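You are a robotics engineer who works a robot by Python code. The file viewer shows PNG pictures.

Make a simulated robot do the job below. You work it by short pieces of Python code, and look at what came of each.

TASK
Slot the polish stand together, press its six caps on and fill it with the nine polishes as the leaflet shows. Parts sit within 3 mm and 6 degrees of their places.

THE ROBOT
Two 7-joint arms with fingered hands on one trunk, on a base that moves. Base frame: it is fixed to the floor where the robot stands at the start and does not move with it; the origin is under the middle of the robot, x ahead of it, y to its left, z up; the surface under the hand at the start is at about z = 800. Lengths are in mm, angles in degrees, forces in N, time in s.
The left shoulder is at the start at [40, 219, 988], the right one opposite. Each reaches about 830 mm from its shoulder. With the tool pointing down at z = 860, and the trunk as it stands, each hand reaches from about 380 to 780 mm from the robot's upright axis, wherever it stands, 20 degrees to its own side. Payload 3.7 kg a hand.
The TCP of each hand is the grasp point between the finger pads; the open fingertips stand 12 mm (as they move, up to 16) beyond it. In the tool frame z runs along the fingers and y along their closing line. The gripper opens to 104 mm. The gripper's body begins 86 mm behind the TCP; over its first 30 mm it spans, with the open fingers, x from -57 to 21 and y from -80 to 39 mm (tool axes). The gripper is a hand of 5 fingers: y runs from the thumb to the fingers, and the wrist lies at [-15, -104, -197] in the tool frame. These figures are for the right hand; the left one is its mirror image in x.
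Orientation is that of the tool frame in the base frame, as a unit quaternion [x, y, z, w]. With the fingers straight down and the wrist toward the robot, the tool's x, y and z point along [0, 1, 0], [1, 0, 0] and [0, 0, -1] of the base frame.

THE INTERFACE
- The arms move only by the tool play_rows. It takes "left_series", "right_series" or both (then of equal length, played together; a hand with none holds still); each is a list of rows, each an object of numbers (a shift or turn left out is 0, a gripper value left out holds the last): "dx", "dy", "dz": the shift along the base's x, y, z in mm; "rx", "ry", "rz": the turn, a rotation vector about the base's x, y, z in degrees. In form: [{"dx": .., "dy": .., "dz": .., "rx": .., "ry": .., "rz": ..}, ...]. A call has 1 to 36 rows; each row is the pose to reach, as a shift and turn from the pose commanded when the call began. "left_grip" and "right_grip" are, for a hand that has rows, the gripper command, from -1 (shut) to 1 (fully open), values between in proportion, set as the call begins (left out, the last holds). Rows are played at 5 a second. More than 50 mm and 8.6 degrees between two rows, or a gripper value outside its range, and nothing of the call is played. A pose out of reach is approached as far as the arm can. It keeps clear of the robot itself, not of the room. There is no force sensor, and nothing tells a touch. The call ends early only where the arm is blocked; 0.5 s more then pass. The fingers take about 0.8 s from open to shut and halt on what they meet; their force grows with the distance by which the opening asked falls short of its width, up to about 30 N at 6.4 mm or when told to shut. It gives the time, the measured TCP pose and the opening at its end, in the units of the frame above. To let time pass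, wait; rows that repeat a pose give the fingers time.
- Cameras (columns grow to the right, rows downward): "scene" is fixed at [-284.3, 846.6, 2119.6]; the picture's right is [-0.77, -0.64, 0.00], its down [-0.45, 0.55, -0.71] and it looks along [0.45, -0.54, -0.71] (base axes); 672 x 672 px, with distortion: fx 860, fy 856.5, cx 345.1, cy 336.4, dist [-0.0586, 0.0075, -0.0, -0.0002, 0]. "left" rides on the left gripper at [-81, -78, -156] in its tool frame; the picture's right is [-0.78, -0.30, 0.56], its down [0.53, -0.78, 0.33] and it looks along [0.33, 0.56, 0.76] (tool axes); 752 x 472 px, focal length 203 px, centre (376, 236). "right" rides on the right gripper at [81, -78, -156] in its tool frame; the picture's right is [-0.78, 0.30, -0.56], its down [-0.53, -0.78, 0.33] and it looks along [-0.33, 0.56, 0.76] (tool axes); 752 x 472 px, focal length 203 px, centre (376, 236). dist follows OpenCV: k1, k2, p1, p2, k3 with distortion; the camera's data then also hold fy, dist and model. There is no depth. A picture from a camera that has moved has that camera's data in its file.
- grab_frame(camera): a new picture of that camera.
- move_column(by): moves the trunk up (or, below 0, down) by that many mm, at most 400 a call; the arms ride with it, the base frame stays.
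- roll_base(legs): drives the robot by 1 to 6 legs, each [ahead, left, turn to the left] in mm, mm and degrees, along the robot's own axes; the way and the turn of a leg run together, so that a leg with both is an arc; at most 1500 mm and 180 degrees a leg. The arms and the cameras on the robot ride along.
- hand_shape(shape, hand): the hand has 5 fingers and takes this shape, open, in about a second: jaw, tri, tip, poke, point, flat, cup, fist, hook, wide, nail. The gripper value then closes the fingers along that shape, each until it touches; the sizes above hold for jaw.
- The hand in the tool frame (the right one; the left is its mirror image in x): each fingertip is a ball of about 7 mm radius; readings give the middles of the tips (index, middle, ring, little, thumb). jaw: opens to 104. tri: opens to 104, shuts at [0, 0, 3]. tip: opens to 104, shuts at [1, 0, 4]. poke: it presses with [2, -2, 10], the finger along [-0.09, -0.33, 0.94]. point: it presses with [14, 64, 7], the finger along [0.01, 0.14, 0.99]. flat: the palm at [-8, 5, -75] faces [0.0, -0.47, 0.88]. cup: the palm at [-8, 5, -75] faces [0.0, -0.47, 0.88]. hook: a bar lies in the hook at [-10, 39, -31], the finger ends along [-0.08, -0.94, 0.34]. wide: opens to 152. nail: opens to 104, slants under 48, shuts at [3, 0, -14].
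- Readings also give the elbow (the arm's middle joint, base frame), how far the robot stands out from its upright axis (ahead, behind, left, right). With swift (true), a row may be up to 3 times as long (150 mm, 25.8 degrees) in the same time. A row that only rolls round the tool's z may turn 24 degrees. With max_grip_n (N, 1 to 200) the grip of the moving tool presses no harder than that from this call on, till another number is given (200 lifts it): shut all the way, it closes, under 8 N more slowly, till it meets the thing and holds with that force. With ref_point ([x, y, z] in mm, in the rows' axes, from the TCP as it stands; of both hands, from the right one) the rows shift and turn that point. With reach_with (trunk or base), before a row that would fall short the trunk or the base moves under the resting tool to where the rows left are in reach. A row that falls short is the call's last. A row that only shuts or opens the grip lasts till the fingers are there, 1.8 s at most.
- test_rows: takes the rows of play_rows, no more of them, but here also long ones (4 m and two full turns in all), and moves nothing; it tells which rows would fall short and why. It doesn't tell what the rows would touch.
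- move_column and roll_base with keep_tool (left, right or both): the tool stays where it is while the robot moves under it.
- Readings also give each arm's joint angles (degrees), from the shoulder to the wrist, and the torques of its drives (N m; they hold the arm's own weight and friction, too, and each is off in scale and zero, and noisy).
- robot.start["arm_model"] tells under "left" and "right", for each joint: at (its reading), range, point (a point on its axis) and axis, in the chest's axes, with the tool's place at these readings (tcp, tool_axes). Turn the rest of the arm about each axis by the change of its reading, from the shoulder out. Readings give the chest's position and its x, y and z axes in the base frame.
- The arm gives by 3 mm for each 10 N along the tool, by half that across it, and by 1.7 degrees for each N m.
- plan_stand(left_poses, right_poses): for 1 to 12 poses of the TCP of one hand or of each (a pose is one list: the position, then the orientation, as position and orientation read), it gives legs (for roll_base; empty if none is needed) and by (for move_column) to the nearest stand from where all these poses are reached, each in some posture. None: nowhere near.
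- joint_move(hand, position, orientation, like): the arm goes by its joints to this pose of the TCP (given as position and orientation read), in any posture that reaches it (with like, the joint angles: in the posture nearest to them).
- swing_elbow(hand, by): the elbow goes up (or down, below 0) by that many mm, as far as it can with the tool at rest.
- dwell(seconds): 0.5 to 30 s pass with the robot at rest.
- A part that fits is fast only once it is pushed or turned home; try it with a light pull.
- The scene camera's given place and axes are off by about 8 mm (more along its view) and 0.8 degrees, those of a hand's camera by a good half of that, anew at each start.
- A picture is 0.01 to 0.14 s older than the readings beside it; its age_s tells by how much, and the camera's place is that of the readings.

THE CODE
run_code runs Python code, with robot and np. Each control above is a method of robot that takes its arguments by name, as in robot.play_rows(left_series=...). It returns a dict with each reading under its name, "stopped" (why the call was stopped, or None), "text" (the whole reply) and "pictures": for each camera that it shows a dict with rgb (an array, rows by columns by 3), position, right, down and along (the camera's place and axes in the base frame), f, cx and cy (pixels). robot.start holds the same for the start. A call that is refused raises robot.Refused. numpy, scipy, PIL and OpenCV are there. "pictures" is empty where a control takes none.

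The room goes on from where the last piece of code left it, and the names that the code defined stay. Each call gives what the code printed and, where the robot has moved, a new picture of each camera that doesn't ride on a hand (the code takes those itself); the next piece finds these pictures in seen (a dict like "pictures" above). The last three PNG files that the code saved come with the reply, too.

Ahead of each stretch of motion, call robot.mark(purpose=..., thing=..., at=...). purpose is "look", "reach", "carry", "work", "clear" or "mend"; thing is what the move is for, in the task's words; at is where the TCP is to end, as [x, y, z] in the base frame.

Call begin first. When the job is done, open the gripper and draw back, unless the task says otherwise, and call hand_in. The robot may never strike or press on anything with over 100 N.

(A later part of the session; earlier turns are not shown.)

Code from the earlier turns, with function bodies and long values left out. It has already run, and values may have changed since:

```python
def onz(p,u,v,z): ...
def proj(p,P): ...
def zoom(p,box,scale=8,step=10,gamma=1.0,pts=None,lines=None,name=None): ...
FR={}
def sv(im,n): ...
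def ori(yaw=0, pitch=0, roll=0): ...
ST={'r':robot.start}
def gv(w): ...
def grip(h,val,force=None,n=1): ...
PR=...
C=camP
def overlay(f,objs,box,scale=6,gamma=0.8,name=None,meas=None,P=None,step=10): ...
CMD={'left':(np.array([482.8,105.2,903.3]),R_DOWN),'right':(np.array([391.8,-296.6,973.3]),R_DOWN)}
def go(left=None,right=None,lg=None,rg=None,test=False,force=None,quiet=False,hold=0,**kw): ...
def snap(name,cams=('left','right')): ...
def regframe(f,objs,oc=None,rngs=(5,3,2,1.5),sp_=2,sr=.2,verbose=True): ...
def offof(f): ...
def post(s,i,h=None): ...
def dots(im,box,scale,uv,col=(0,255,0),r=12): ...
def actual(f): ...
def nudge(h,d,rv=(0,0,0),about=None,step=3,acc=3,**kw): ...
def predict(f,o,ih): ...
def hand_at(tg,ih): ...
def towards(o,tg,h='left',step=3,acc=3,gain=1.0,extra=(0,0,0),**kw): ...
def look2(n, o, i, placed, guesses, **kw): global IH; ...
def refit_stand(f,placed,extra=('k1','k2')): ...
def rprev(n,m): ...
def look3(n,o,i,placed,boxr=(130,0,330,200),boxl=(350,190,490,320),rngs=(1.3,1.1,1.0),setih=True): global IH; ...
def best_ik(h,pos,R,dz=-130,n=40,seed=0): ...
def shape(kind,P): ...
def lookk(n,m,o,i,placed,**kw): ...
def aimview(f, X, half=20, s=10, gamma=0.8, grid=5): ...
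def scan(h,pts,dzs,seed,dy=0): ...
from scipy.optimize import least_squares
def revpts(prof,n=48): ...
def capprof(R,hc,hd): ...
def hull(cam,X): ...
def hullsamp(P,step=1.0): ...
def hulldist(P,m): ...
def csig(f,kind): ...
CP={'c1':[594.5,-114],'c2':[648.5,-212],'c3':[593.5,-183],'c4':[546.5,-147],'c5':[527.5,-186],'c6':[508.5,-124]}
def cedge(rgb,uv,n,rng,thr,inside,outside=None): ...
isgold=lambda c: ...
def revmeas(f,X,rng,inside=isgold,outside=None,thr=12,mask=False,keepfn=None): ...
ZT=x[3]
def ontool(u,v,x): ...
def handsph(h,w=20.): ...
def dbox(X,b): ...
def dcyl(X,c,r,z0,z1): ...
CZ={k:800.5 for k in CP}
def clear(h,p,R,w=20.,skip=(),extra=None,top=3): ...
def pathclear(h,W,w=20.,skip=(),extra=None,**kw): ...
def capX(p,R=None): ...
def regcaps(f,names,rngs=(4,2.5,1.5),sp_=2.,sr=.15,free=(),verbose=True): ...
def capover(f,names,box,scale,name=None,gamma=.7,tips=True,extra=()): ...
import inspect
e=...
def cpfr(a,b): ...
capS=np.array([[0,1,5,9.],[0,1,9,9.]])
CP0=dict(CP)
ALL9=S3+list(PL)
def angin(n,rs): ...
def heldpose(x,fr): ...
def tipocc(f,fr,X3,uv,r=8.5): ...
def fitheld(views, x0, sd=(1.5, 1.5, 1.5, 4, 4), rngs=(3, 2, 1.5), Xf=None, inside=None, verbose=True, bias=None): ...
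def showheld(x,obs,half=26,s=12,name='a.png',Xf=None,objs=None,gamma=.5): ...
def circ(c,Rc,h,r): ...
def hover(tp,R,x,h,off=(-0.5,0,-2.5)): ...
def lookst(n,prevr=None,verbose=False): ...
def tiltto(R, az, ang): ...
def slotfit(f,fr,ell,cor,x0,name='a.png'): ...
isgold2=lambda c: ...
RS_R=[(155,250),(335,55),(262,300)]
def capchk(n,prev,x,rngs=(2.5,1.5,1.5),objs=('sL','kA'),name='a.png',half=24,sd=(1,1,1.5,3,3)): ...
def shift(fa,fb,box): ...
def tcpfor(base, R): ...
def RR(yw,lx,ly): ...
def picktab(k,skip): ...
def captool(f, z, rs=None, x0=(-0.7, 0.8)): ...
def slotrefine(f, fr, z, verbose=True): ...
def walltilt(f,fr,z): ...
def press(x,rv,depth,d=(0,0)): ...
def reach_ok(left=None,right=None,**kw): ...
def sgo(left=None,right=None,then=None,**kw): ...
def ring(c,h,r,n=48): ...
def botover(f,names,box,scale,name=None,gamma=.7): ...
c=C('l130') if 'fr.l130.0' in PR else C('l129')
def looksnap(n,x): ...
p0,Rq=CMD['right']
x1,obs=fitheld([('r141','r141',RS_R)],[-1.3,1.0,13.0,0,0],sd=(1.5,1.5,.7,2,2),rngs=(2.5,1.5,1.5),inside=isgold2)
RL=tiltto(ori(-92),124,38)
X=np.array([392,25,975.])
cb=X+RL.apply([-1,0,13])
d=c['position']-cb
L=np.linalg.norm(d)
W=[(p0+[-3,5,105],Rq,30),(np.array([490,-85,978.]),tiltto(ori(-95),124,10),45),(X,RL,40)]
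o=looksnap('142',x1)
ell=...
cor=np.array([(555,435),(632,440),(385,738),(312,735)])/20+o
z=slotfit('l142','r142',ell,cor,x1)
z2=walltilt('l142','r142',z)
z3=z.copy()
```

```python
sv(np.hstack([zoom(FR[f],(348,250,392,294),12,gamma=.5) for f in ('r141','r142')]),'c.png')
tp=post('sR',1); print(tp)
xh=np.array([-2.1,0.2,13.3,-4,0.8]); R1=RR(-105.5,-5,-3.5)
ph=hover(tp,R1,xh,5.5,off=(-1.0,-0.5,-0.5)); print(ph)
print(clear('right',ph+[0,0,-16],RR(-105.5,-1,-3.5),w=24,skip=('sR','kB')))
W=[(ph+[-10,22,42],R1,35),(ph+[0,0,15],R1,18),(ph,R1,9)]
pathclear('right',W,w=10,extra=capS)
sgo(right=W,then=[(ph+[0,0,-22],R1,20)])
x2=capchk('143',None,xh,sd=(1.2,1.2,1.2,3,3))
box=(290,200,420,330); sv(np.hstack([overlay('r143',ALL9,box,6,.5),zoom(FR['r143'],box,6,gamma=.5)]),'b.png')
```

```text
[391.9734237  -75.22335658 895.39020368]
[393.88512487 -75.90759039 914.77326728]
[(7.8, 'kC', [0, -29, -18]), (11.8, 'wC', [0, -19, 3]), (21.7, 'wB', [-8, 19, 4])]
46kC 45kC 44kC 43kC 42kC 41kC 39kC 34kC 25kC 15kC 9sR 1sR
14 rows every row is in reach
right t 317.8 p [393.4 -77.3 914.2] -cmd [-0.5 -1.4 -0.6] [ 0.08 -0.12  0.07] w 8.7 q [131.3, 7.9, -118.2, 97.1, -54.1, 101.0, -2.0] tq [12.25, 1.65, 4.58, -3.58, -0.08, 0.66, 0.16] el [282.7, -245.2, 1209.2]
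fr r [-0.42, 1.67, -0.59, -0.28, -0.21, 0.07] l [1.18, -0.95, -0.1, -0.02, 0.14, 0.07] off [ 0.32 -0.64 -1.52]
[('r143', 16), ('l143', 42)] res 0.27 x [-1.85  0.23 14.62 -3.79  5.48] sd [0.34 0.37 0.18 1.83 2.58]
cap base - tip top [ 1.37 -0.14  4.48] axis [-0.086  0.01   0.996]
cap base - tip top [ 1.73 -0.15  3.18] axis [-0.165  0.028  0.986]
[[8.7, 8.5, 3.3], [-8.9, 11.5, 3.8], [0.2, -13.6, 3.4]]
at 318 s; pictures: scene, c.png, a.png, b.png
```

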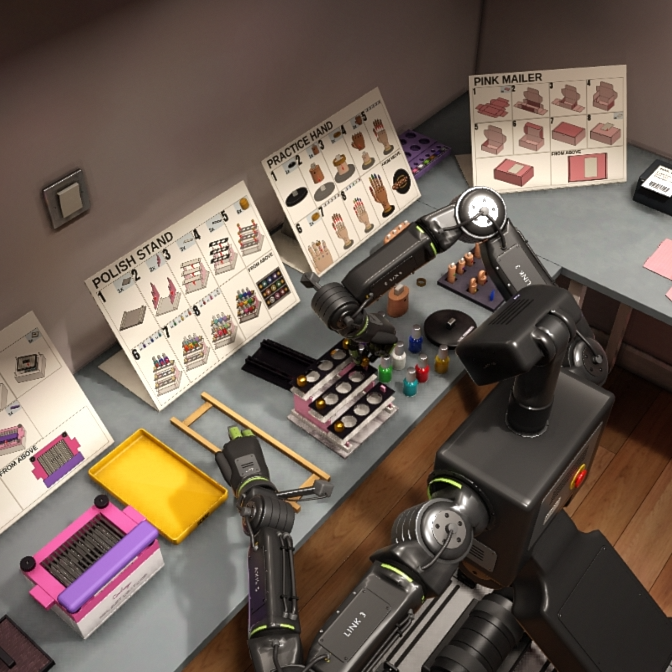

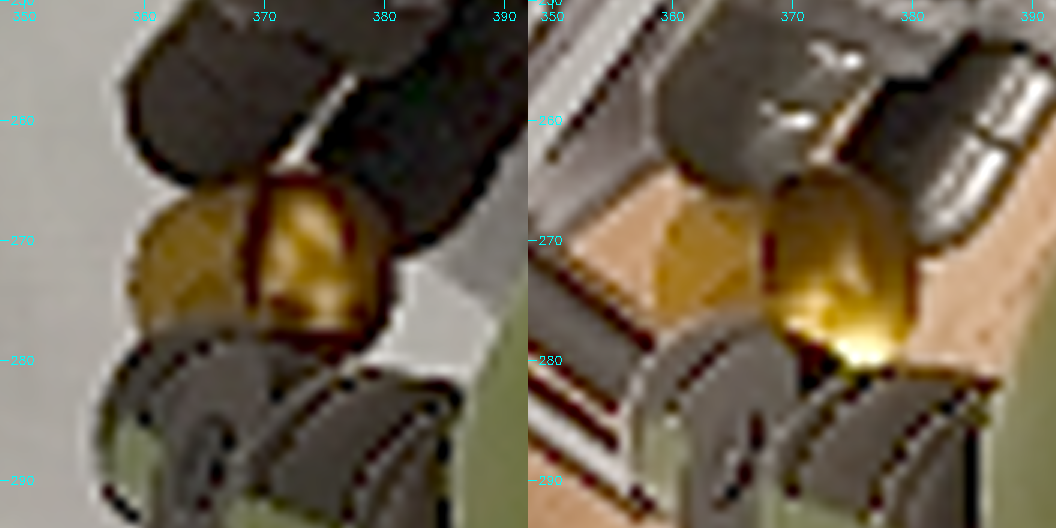

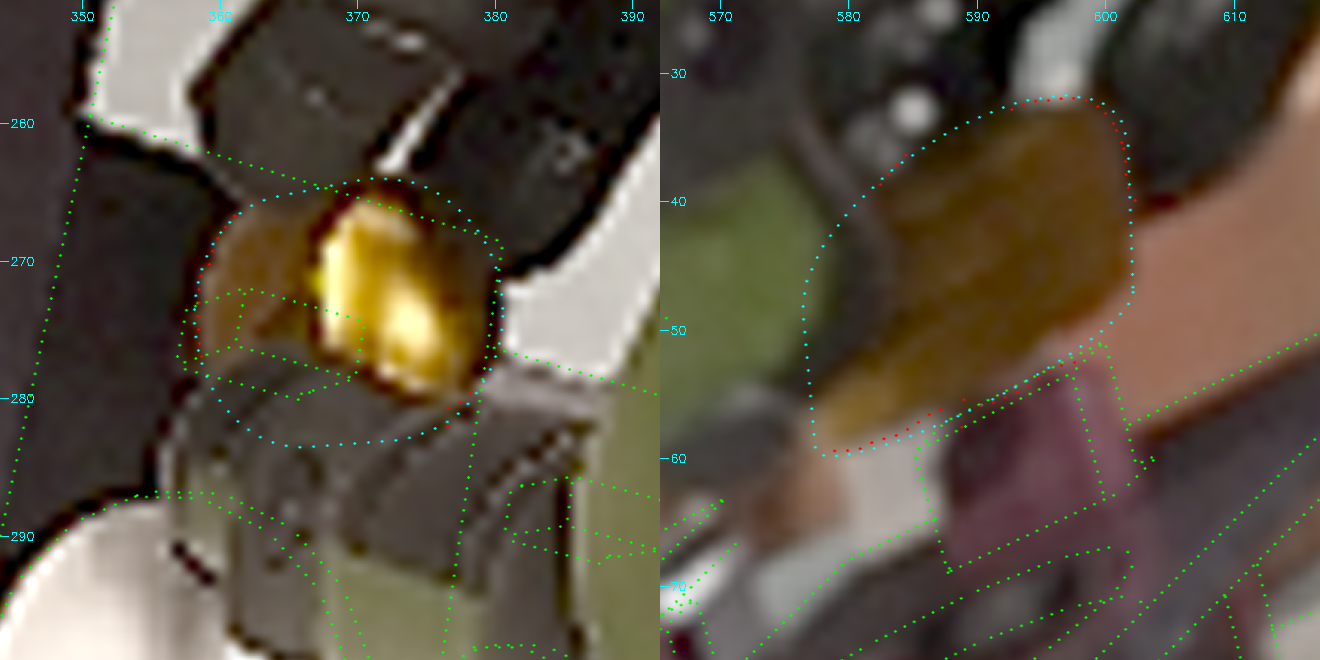

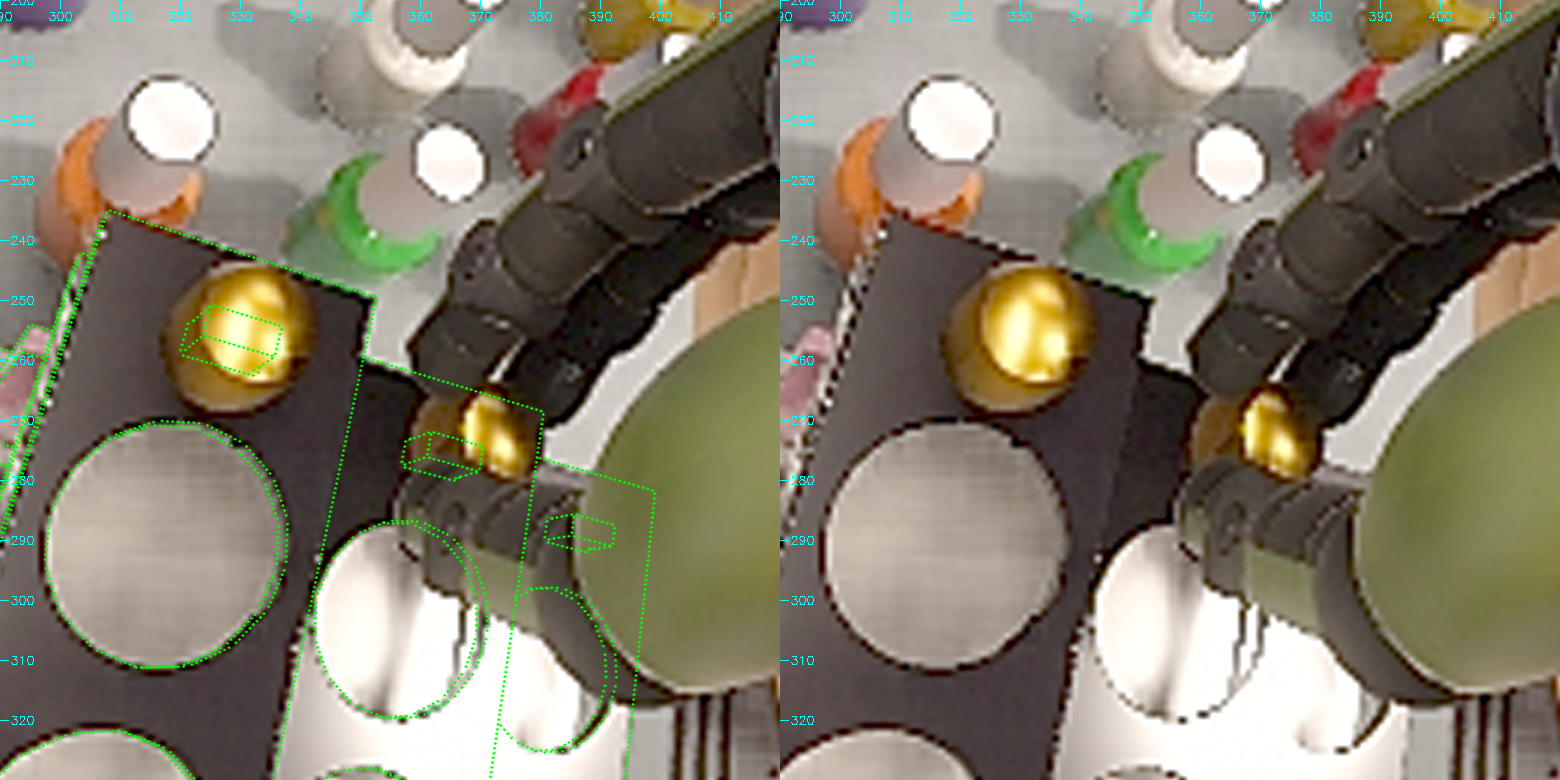

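```python
xh=np.array([-1.9,0.2,14.4,-3.8,4.0])
nudge('right',(-1.9,0.2,-1.3))
x2=capchk('144','143',xh,sd=(1,1,1.2,2.5,2.5))
```

```text
right t 318.4 p [390.9 -76.1 913.1] -cmd [-1.1 -0.4 -0.4] [ 0.2  -0.13 -0.04] w 8.7 q [131.4, 7.9, -118.1, 97.7, -54.0, 100.7, -1.5] tq [12.45, 1.31, 4.27, -4.01, 0.0, 0.63, 0.09] el [282.7, -245.2, 1209.2]
fr r [-0.54, 0.2, 0.24, -0.12, -0.54, -0.01] l [1.08, -0.92, -0.15, -0.03, 0.14, 0.08] off [-0.12 -0.   -1.03]
[('r144', 16), ('l144', 28)] res 0.26 x [-2.1   0.57 14.37 -5.85  2.89] sd [0.26 0.37 0.22 2.2  2.  ]
cap base - tip top [-0.58  0.76  2.58] axis [-0.147  0.018  0.989]
cap base - tip top [-0.87  0.46  2.56] axis [-0.119  0.047  0.992]
[[8.7, 8.5, 3.3], [-8.9, 11.5, 3.8], [0.2, -13.6, 3.4]]
at 318 s; pictures: scene, a.png
```

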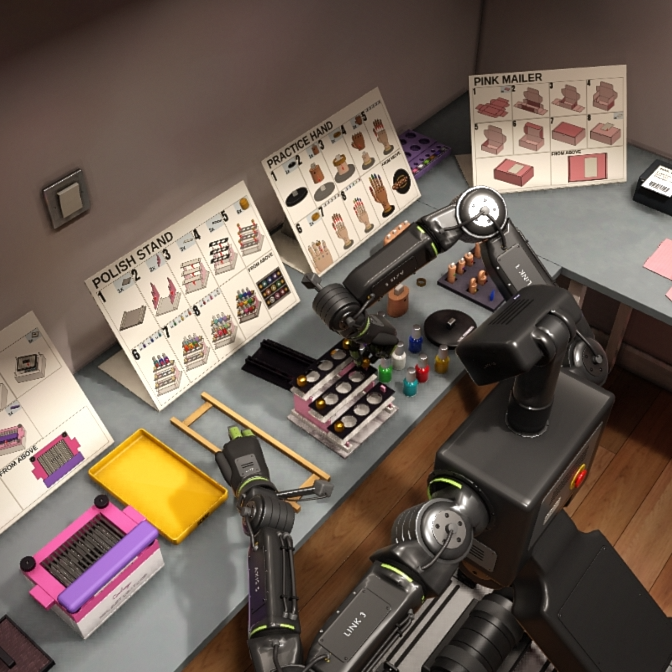

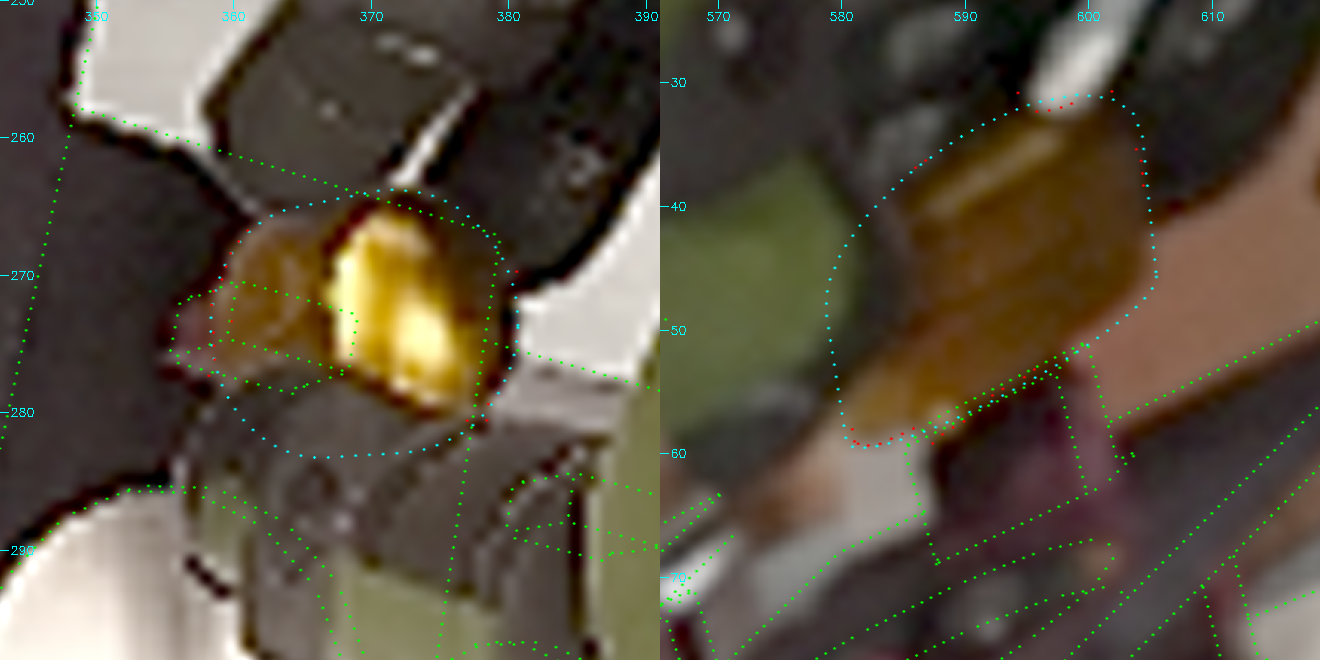

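```python
robot.mark(purpose='work',thing='gold cap 5',at=[392,-75,899])
p0,Rq=CMD['right']
go(right=[(p0+[0.2,-0.2,-1.6],Rq,1.6),(p0+[0.2,-0.2,-6.0],Rq,1.6)],acc=2)
x2=capchk('145','144',xh)
```

```text
right t 319.6 p [390.9 -75.3 907.7] -cmd [-1.3  0.6  0.2] [0.23 0.09 0.08] w 8.7 q [130.8, 7.7, -118.4, 97.9, -54.4, 100.2, -1.2] tq [11.88, 1.92, 4.3, -3.45, -0.02, 0.59, 0.06] el [287.7, -244.8, 1208.0]
fr r [-1.67, -1.58, 0.3, 0.35, -0.6, -0.04] l [0.87, -1.05, -0.08, -0.03, 0.11, 0.07] off [-0.14 -0.28 -0.92]
[('r145', 18), ('l145', 44)] res 0.33 x [-1.44 -0.35 14.22 -4.27  7.17] sd [0.34 0.38 0.23 2.02 2.48]
cap base - tip top [-0.41  0.38 -3.29] axis [-0.146  0.012  0.989]
cap base - tip top [ 0.16  0.77 -3.03] axis [-0.196  0.035  0.98 ]
[[8.7, 8.5, 3.3], [-7.8, 11.5, 4.3], [0.2, -13.6, 3.4]]
at 320 s; pictures: scene, a.png
```

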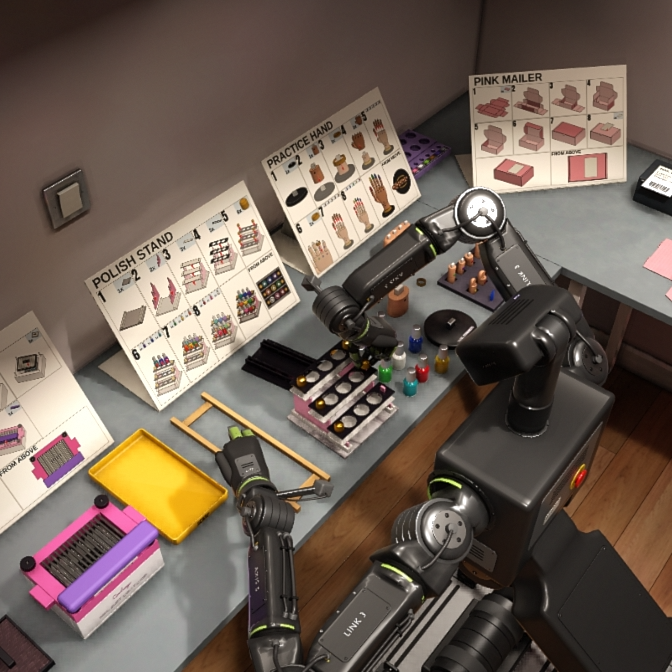

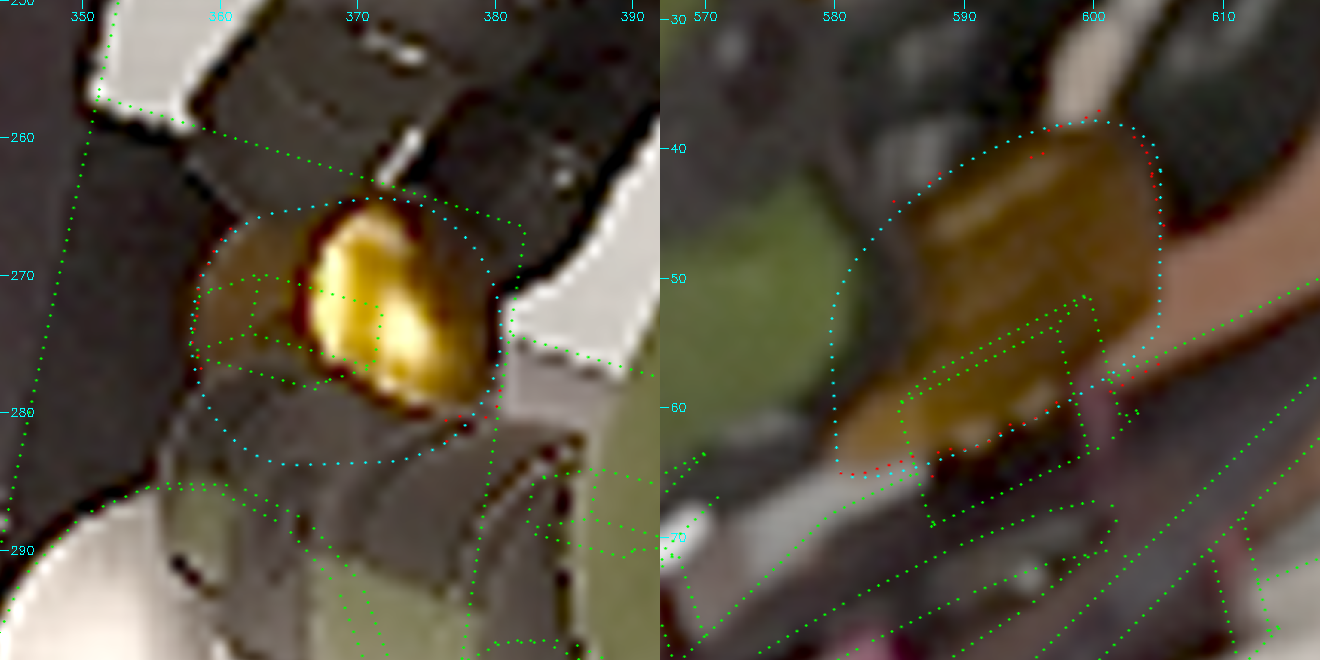

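```python
press(xh,(0,6,0),3.1,d=(0.3,0))
x2=capchk('146','145',np.array([-2,0.2,13.5,-3,0]),name='b.png')
```

```text
right t 324.4 p [395.9 -75.9 900.1] -cmd [1.9 0.  7. ] [ 0.08 -0.21  0.03] w 7.6 q [128.1, 6.8, -119.6, 93.3, -52.3, 102.7, -6.2] tq [8.09, -0.71, 2.69, -0.69, 1.25, -0.35, -0.12] el [297.1, -239.6, 1198.0]
fr r [0.29, -1.0, 1.21, 0.28, -0.48, 0.11] l [1.1, -0.88, -0.16, -0.05, 0.14, 0.08] off [ 0.91 -0.35  5.82]
[('r146', 4), ('l146', 30)] res 0.13 x [ -2.39   1.47  12.91 -10.73   6.37] sd [0.46 0.56 0.31 3.59 3.  ]
cap base - tip top [ 0.86  0.18 -9.88] axis [ 0.02  -0.014  1.   ]
cap base - tip top [ 0.15 -0.98 -9.36] axis [-0.05   0.145  0.988]
[[8.0, 4.7, 2.6], [-7.8, 11.5, 4.3], [-0.1, -12.8, 3.4]]
at 324 s; pictures: scene, b.png
```

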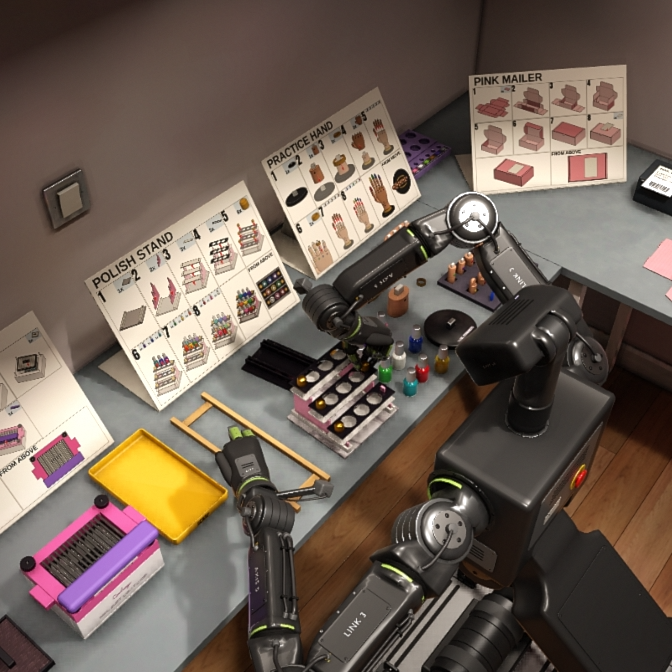

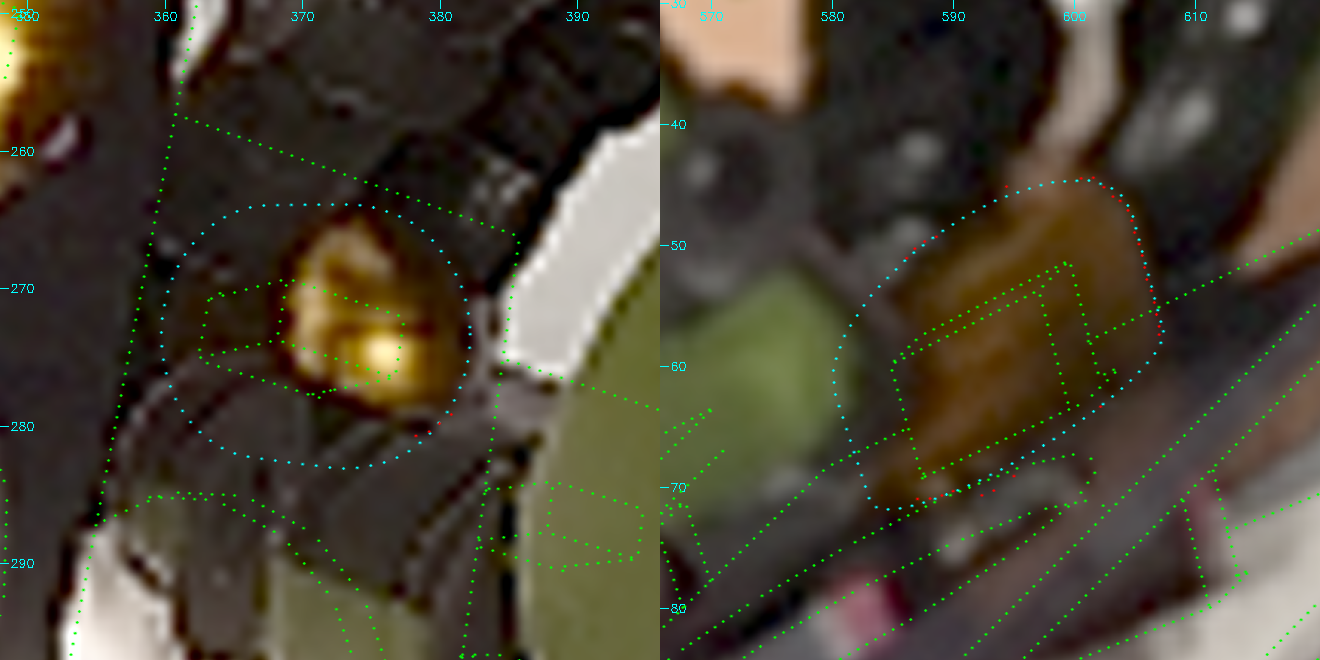

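```python
p0,Rq=CMD['right']
go(right=[(p0+[-0.7,0,9.8],Rq,3)],acc=3)
snap('147')
box=(515,25,745,125)
sv(np.vstack([zoom(FR['l146'],box,5,gamma=.55),zoom(FR['l147'],box,5,gamma=.55)]),'a.png')
for nm,b in dict(baseL=(476,198,520,216),baseR=(715,95,750,115),tipF=(658,50,684,66),shelfB=(610,62,640,84),shelfC=(545,62,572,80),cap=(586,45,606,66)).items(): print(nm,shift('l146','l147',b))
```

```text
right t 325.6 p [393.4 -74.5 903.5] -cmd [0.1 1.4 0.6] [0.15 0.24 0.16] w 7.4 q [128.4, 6.7, -119.1, 93.1, -51.8, 103.3, -6.3] tq [13.22, 1.64, 4.15, -3.22, 0.15, 0.87, 0.14] el [291.4, -237.2, 1198.4]
baseL [0.2  0.04 0.99]
baseR [ 0.62 -0.08  0.99]
tipF [ 1.55 -1.04  0.96]
shelfB [ 1.36 -2.32  0.94]
shelfC [ 0.5  -3.24  0.82]
cap [ 0.88 -3.32  0.76]
at 326 s; pictures: scene, a.png
```

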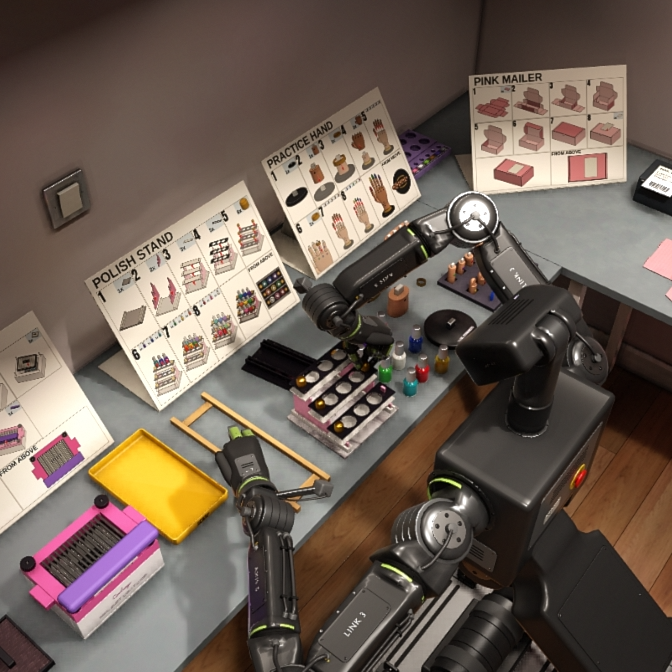

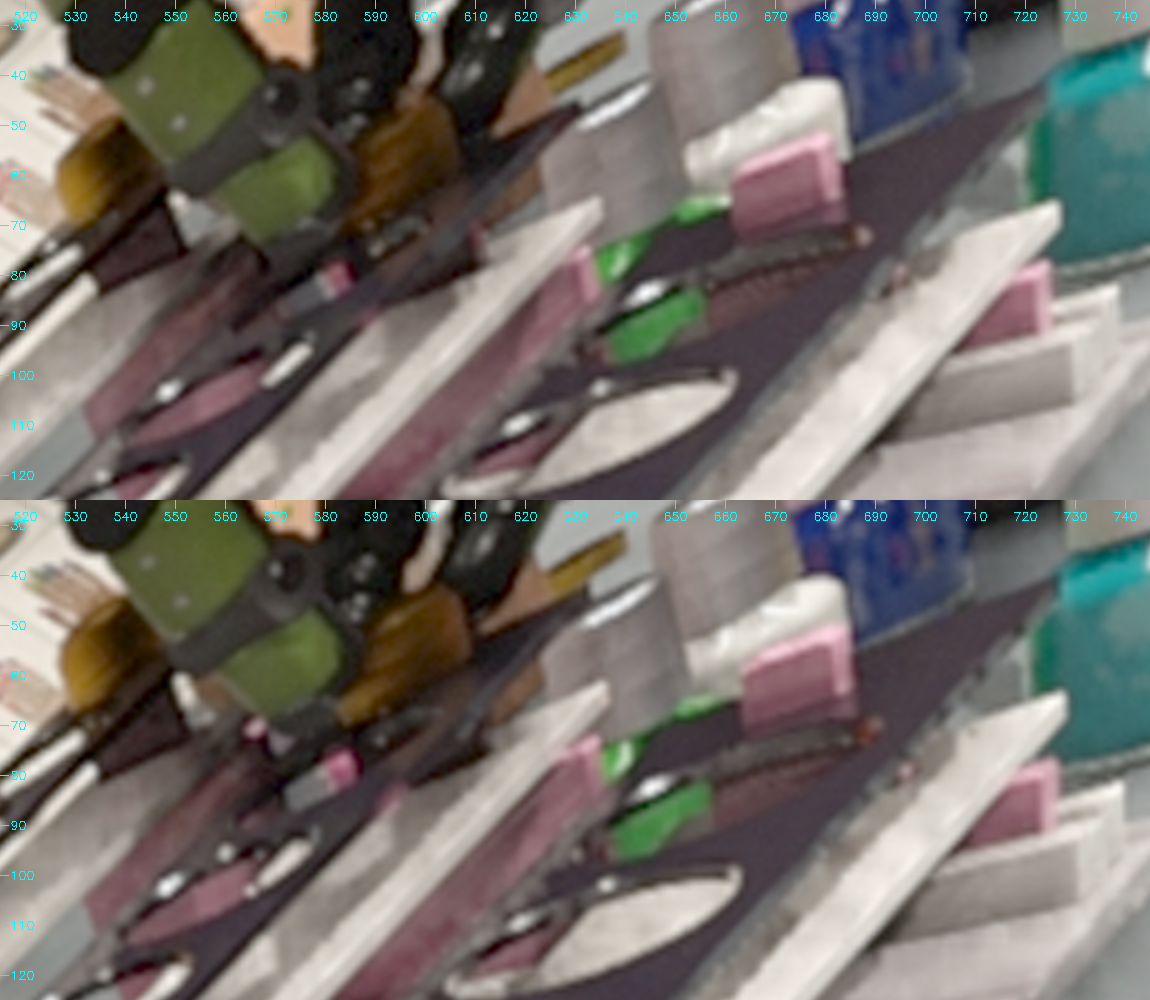

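```python
p0,Rq=CMD['right']
go(right=[(p0+[0.3,0,-5.6],Rq,3)],acc=3)
robot.mark(purpose='clear',thing='gold cap 5',at=[392,-75,935])
grip('right',gv(24),force=200,n=2)
CP['s5']=tp[:2].copy(); CZ['s5']=tp[2]-10.1
tgt=np.r_[CP['c6'],ZT]; b=post('sR',0)-[0,0,10.1]
res=[]
for yw in range(-115,-79,5):
    for lx in (2,4,6,8):
        for ly in (-8,-6,-4,-2,0,2):
            if np.hypot(lx,ly)>9: continue
            R=RR(yw,lx,ly); a=clear('right',tcpfor(tgt,R),R,w=24,skip=('c6',),top=3)
            pl=[clear('right',tcpfor(b,RR(yw+d,lx-2,ly)),RR(yw+d,lx-2,ly),w=14,skip=('sR','kA'),top=1)[0][0] for d in (-12,-4,5)]
            res.append((min(a[0][0],min(pl)+2),(yw,lx,ly),[q[:2] for q in a],pl))
for r in sorted(res,reverse=True)[:12]: print(r)
```

```text
right t 326.7 p [395.4 -74.6 901.8] -cmd [1.8 1.3 4.5] [0.   0.03 0.15] w 7.8 q [128.1, 6.7, -119.3, 93.0, -52.2, 103.0, -6.3] tq [10.93, 0.79, 3.5, -2.39, 0.78, 0.65, 0.0] el [294.7, -240.0, 1196.6]
right t 328.2 p [393.9 -75.2 899. ] -cmd [0.3 0.7 1.7] [0.02 0.14 0.04] w 25.0 q [128.0, 6.6, -119.3, 93.3, -52.1, 102.8, -6.0] tq [12.63, 1.58, 4.48, -3.78, 0.06, 0.75, 0.06] el [296.6, -237.3, 1197.2]
  tips [[7.6, 19.0, 4.2], [-9.6, 18.7, 3.9], [-25.3, -7.2, -56.1], [-37.6, -8.5, -63.6], [0.3, -20.4, 3.2]]
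(7.0, (-90, 4, -8), [(7.0, 'H'), (7.6, 'kC'), (8.2, 'purple')], [9.9, 9.8, 7.7])
(6.8, (-95, 6, -6), [(6.8, 'H'), (6.8, 'purple'), (8.8, 'orange')], [6.9, 10.3, 8.9])
(6.6, (-85, 6, -6), [(6.6, 'H'), (7.6, 'kC'), (11.0, 'purple')], [10.6, 8.6, 4.9])
(6.6, (-90, 6, -6), [(6.6, 'H'), (9.7, 'purple'), (10.3, 'kC')], [9.0, 9.8, 7.2])
(6.5, (-95, 8, -4), [(6.5, 'H'), (8.6, 'purple'), (9.7, 'orange')], [5.5, 9.1, 8.5])
(6.5, (-95, 6, -4), [(6.5, 'H'), (7.7, 'purple'), (8.1, 'orange')], [6.5, 10.1, 8.9])
(6.3, (-90, 8, -4), [(6.3, 'H'), (11.4, 'purple'), (11.9, 'orange')], [7.7, 9.9, 6.3])
(6.3, (-90, 6, -4), [(6.3, 'H'), (9.3, 'kC'), (10.0, 'orange')], [8.7, 9.8, 6.8])
(6.3, (-90, 4, -6), [(6.3, 'kC'), (6.6, 'H'), (8.6, 'orange')], [9.8, 9.8, 7.7])
(6.2, (-85, 6, -4), [(6.2, 'H'), (6.7, 'kC'), (11.5, 'orange')], [10.6, 8.6, 4.4])
(6.2, (-95, 8, -2), [(6.2, 'H'), (9.1, 'orange'), (9.6, 'purple')], [5.1, 8.8, 8.1])
(6.2, (-95, 6, -2), [(6.2, 'H'), (7.4, 'orange'), (8.7, 'purple')], [6.2, 9.8, 8.6])
at 328 s; pictures: scene
```

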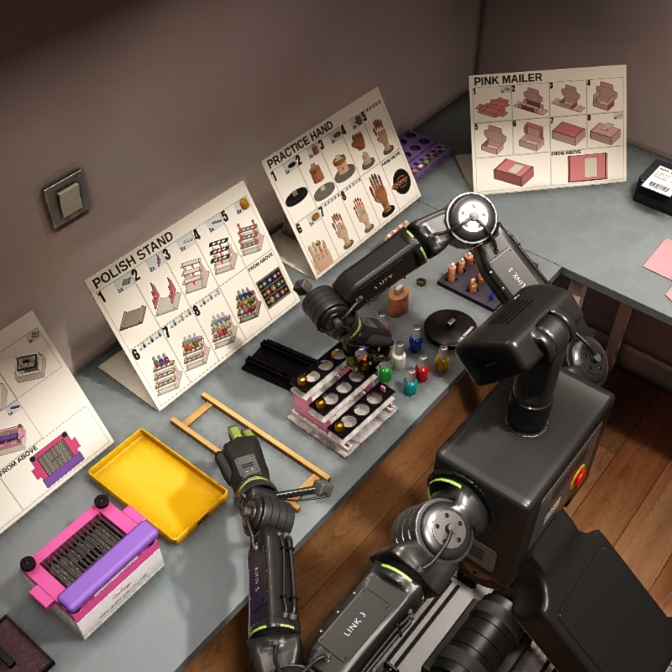

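```python
R2=RR(-91,6,-3); pt=tcpfor(tgt,R2)+[2.0,1.0,1.6]; print(pt)
p0,Rq=CMD['right']
W=[(p0+[-2,-2,30],Rq,12),(p0+[5,-30,55],ori(-100),25),(np.array([480,-130,955.]),RR(-95,3,-3),40),(pt+[20,-2,85],R2,35),(pt+[9,-1,48],R2,22),(pt+[2,0,20],R2,12)]
pathclear('right',W+[(pt,R2,6)],w=24,skip=('c6',))
reach_ok(right=W+[(pt,R2,14)])
```

```text
[ 510.80923762 -123.33245921  814.70654005]
4s5 11s5 17kC 23s4 17s4 22s4 38kC 48kC 49pur 38pur 28pur 24pur 20pur 17ora 14ora 10H 6H
15 rows every row is in reach
at 328 s; pictures: scene
```

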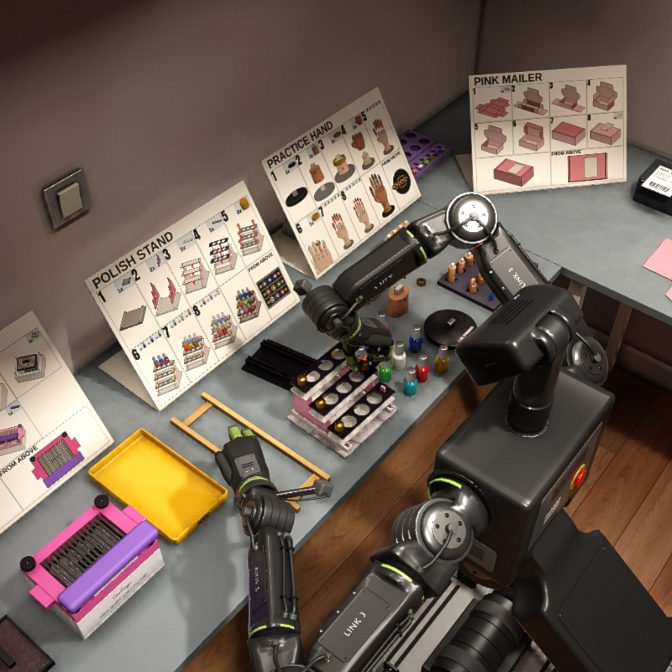

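```python
robot.mark(purpose='reach',thing='gold cap 6',at=[509,-124,814])
sgo(right=W)
snap('148')
for i,v in enumerate([-0.5,-0.5,-1.2,0,0.05,0]): PR['fr.r148.%d'%i]=v; PR['fr.l148.%d'%i]=0.
regframe('l148',ALL9,rngs=(4,3,2,1.5,1.5))
box=(500,25,745,125)
im=overlay('l148',ALL9,box,5)
for k in ('s4','s5'): dots(im,box,5,hullsamp(hull(C('l148'),capX(np.r_[CP[k],CZ[k]]))[0])[0],(0,255,255))
sv(im,'a.png')
regcaps('r148',['c6'],rngs=(2.5,1.5,1.5))
p,R=actual('r148'); print('TCP-cap',(p-tgt).round(2),offof('r148'),'wanted',(tcpfor(tgt,R2)-tgt).round(2))
box=(300,215,480,400); im=overlay('r148',ALL9+['H'],box,5,.6); dots(im,box,5,hullsamp(hull(C('r148'),capX(tgt))[0])[0],(0,255,255)); sv(im,'b.png')
```

```text
14 rows every row is in reach
right t 331.5 p [ 514.3 -125.3  833.5] -cmd [ 1.5 -2.  -1.2] [0.27 0.16 0.19] w 25.0 q [114.0, 7.0, -125.0, 72.2, -71.6, 100.8, -38.4] tq [16.14, -0.11, 4.46, -3.73, -0.26, 0.67, 0.11] el [330.6, -242.0, 1125.6]
l148 B:389/536(0.30) sR:60/83(0.33) sL:69/156(0.22) wA:166/207(0.16) wB:84/171(0.16) wC:126/188(0.20) kA:335/531(0.25) kB:247/390(0.19) kC:139/307(0.32)
r148 [('c6', 33)] res 0.125 fr [ 0.33 -0.91 -1.35  0.   -0.01  0.01] sd [0.86 0.74 1.39]
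TCP-cap [ 5.03 -1.19 31.58] (array([-0.24675895, -2.5943594 , -2.73604543]), array([0.15803387, 0.24235167, 0.14218987])) wanted [ 1.27  0.4  12.71]
at 331 s; pictures: scene, a.png, b.png
```

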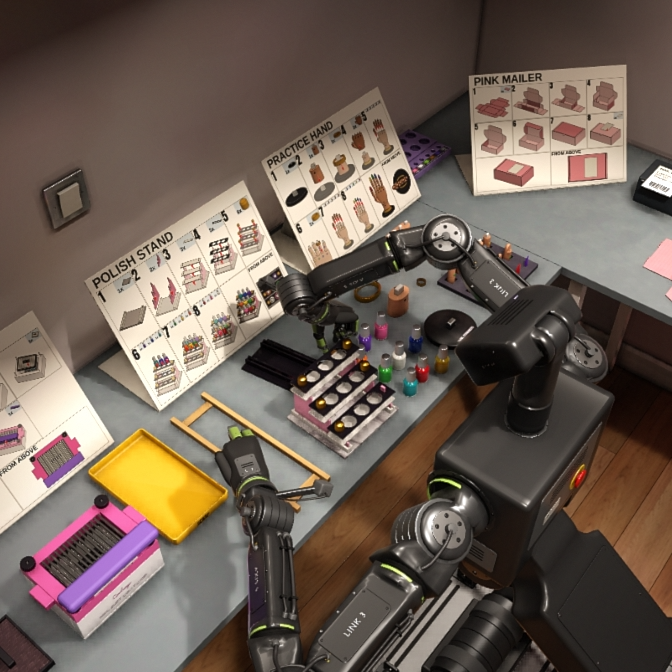

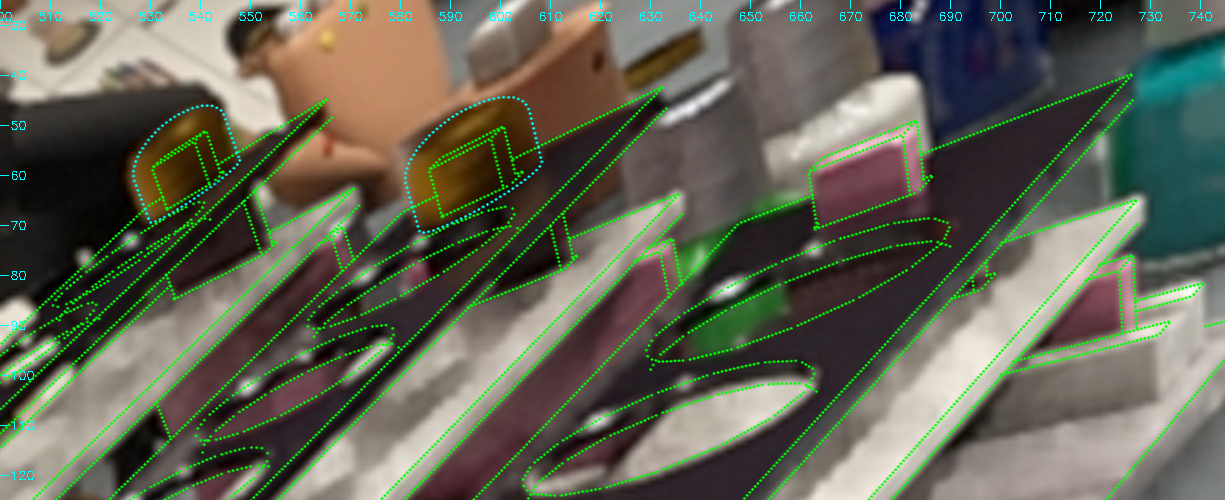

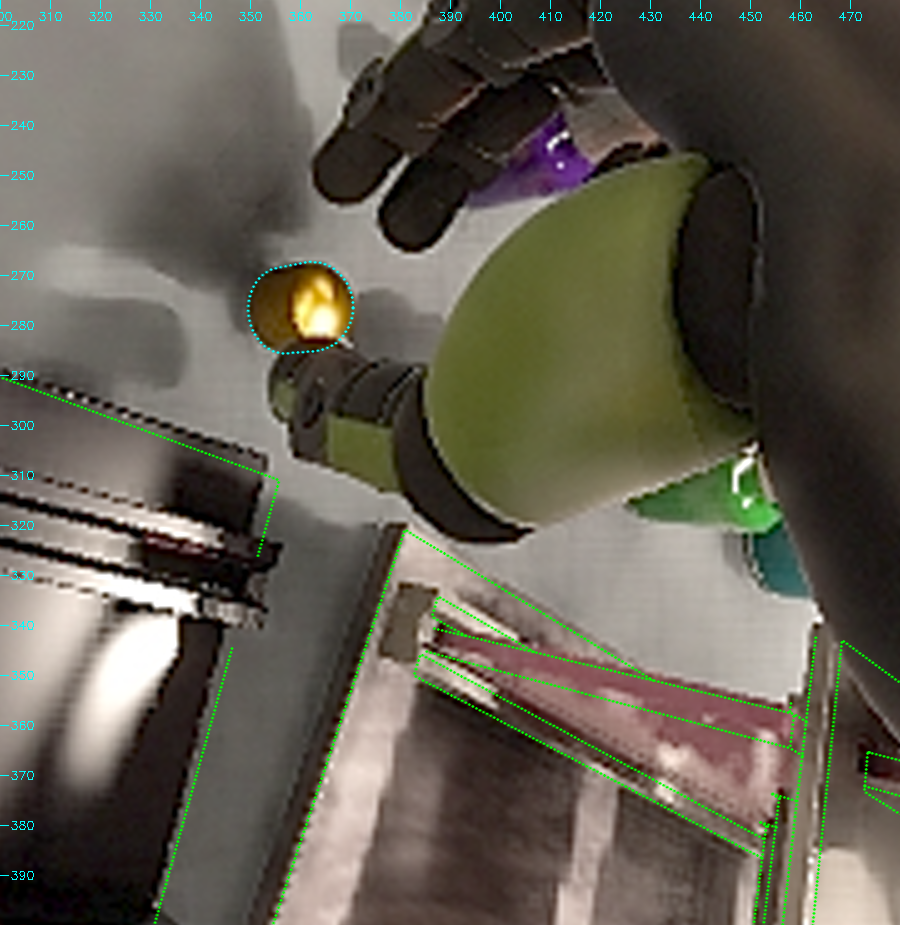

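```python
regframe('r148',['B','sR','wC','kC'],ALL9,rngs=(3,2,1.5))
print([round(PR['fr.r148.%d'%i],2) for i in range(6)])
regcaps('r148',['c6'],rngs=(2,1.5),free=('c6',),sp_=.05,sr=.01); print(CP['c6']); tgt=np.r_[CP['c6'],ZT]
p,R=actual('r148'); print('TCP-cap',(p-tgt).round(2),offof('r148'),'wanted',(tcpfor(tgt,R2)-tgt).round(2))
e=[onz(C('r148'),uv,805.5) for uv in ((353.3,306.3),(310,292.5))]; print(e)
th=tcpfor(tgt,R2)+[0,0,.8]+R2.apply([0,-20.4,3.2]); print('thumb',th)
box=(300,260,500,440); im=overlay('r148',ALL9+['H'],box,5,.6); dots(im,box,5,hullsamp(hull(C('r148'),capX(tgt))[0])[0],(0,255,255)); sv(im,'b.png')
```

```text
r148 B:156/207(0.16) sR:51/61(0.14) wC:70/91(0.41) kC:75/115(0.20)
[2.38, 0.55, 0.8, 0.02, -0.0, 0.06]
r148 [('c6', 34)] res 0.13 fr [ 0. -0. -0. -0. -0.  0.] sd [0.05 0.05 0.05]
[ 506.42267892 -124.26790121]
TCP-cap [ 5.78 -0.74 32.94] (array([-0.60313493, -1.67604511, -1.37235827]), array([0.15649294, 0.25034959, 0.13191492])) wanted [ 1.27  0.4  12.71]
Traceback (most recent call last):
  File "code234", line 5, in <module>
    e=[onz(C('r148'),uv,805.5) for uv in ((353.3,306.3),(310,292.5))]; print(e)
       ~~~^^^^^^^^^^^^^^^^^^^^
TypeError: onz() missing 1 required positional argument: 'z'
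at 331 s; pictures: none, as the robot has not moved
```

```python
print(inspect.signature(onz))
for i,v in enumerate([2.38,0.55,0.8,0.02,0,0.06]): PR['fr.r148.%d'%i]=v
f='r148'; xy=np.array([507.5,-124.7])
for rng in (2.5,1.5):
    m=revmeas(f,capX(np.r_[xy,ZT]),rng,inside=isgold2)[0]
    xy=least_squares(lambda q:hulldist(hull(C(f),capX(np.r_[q,ZT]))[0],m),xy,loss='soft_l1',f_scale=.5).x
print(xy); CP['c6']=xy; tgt=np.r_[xy,ZT]
p,R=actual(f); print('TCP-cap',(p-tgt).round(2),offof(f),'wanted',(tcpfor(tgt,R2)-tgt).round(2))
e=[onz(C(f),u,v,805.5) for u,v in ((353.3,306.3),(310,292.5))]; print(e)
th=tcpfor(tgt,R2)+[0,0,.8]+R2.apply([0,-20.4,3.2]); print('thumb',th)
box=(300,260,500,440); im=overlay(f,ALL9+['H'],box,5,.6); dots(im,box,5,hullsamp(hull(C(f),capX(tgt))[0])[0],(0,255,255)); sv(im,'b.png')
```

```text
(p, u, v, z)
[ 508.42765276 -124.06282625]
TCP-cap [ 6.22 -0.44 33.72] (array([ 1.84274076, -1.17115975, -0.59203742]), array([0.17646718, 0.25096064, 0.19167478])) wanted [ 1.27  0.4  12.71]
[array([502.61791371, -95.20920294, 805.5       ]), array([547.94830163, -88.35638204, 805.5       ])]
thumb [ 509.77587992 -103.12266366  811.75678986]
at 331 s; pictures: b.png
```

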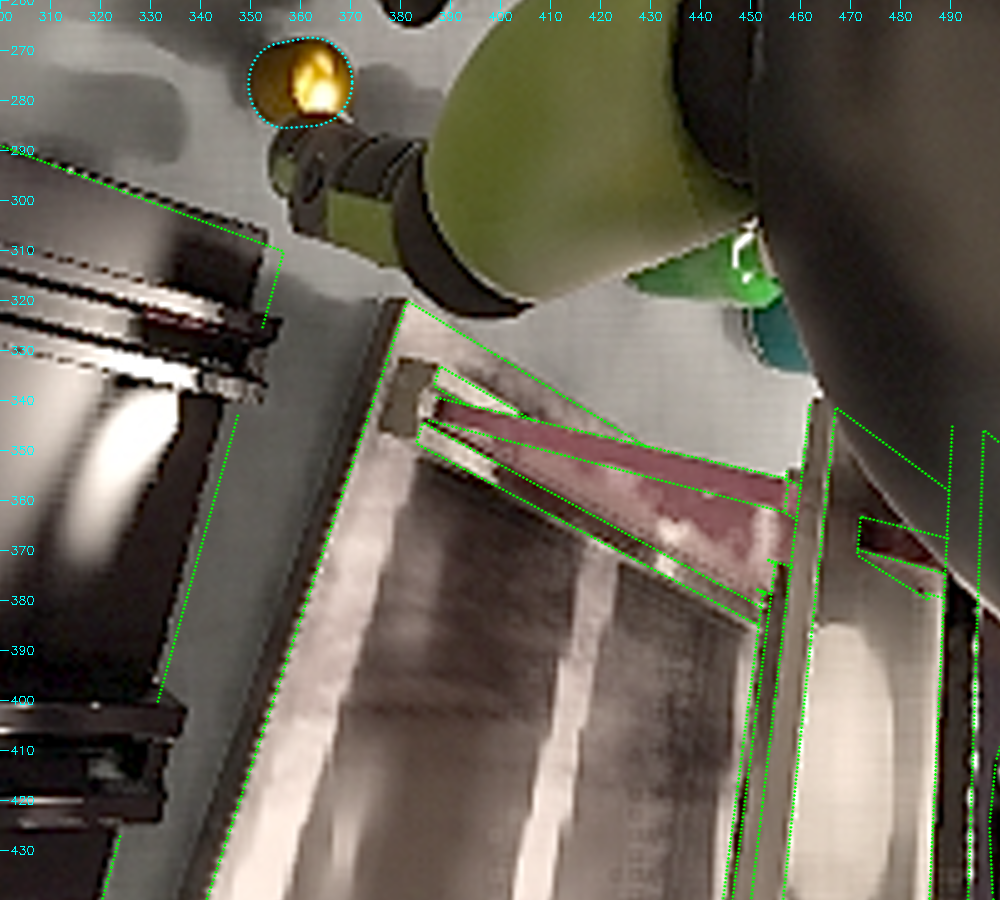

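```python
p0,Rq=CMD['right']
go(right=[(p0+[-3.0,0.3,-9],Rq,6),(p0+[-4.0,0.5,-19.6],Rq,4)],acc=3)
snap('149',('right',)); cpfr('r149','r148')
regframe('r149',['B','sR','wC','kC'],ALL9,rngs=(3,2,1.5))
f='r149'; p,R=actual(f); print('TCP-cap',(p-tgt).round(2),offof(f),'cap mid in tool',R.inv().apply(tgt+[0,0,9.3]-p).round(2))
print(clear('right',p,R,24,skip=('c6',),top=4))
capover(f,['c6'],(325,235,445,345),8,'a.png',gamma=.5)
```

```text
right t 333.0 p [ 508.9 -121.1  814.7] -cmd [ 0.1  1.7 -0.4] [0.27 0.16 0.19] w 25.0 q [112.3, 6.8, -125.4, 73.5, -72.2, 99.2, -36.4] tq [15.89, -0.01, 4.26, -3.32, -0.32, 0.61, 0.15] el [336.9, -236.3, 1117.0]
r149 B:154/229(0.22) sR:55/60(0.11) wC:50/69(0.30) kC:4/10(0.80)
TCP-cap [ 1.38  2.38 14.24] (array([ 1.00330768,  1.15260057, -0.46766018]), array([0.35313397, 0.39573371, 0.08337869])) cap mid in tool [-0.79  2.68  4.92]
[(4.7, 'H', [0, -19, 3]), (10.2, 'orange', [-43, 18, -43]), (11.1, 'kC', [-18, -28, -110]), (12.8, 'purple', [-7, 43, -29])]
at 333 s; pictures: scene, a.png
```

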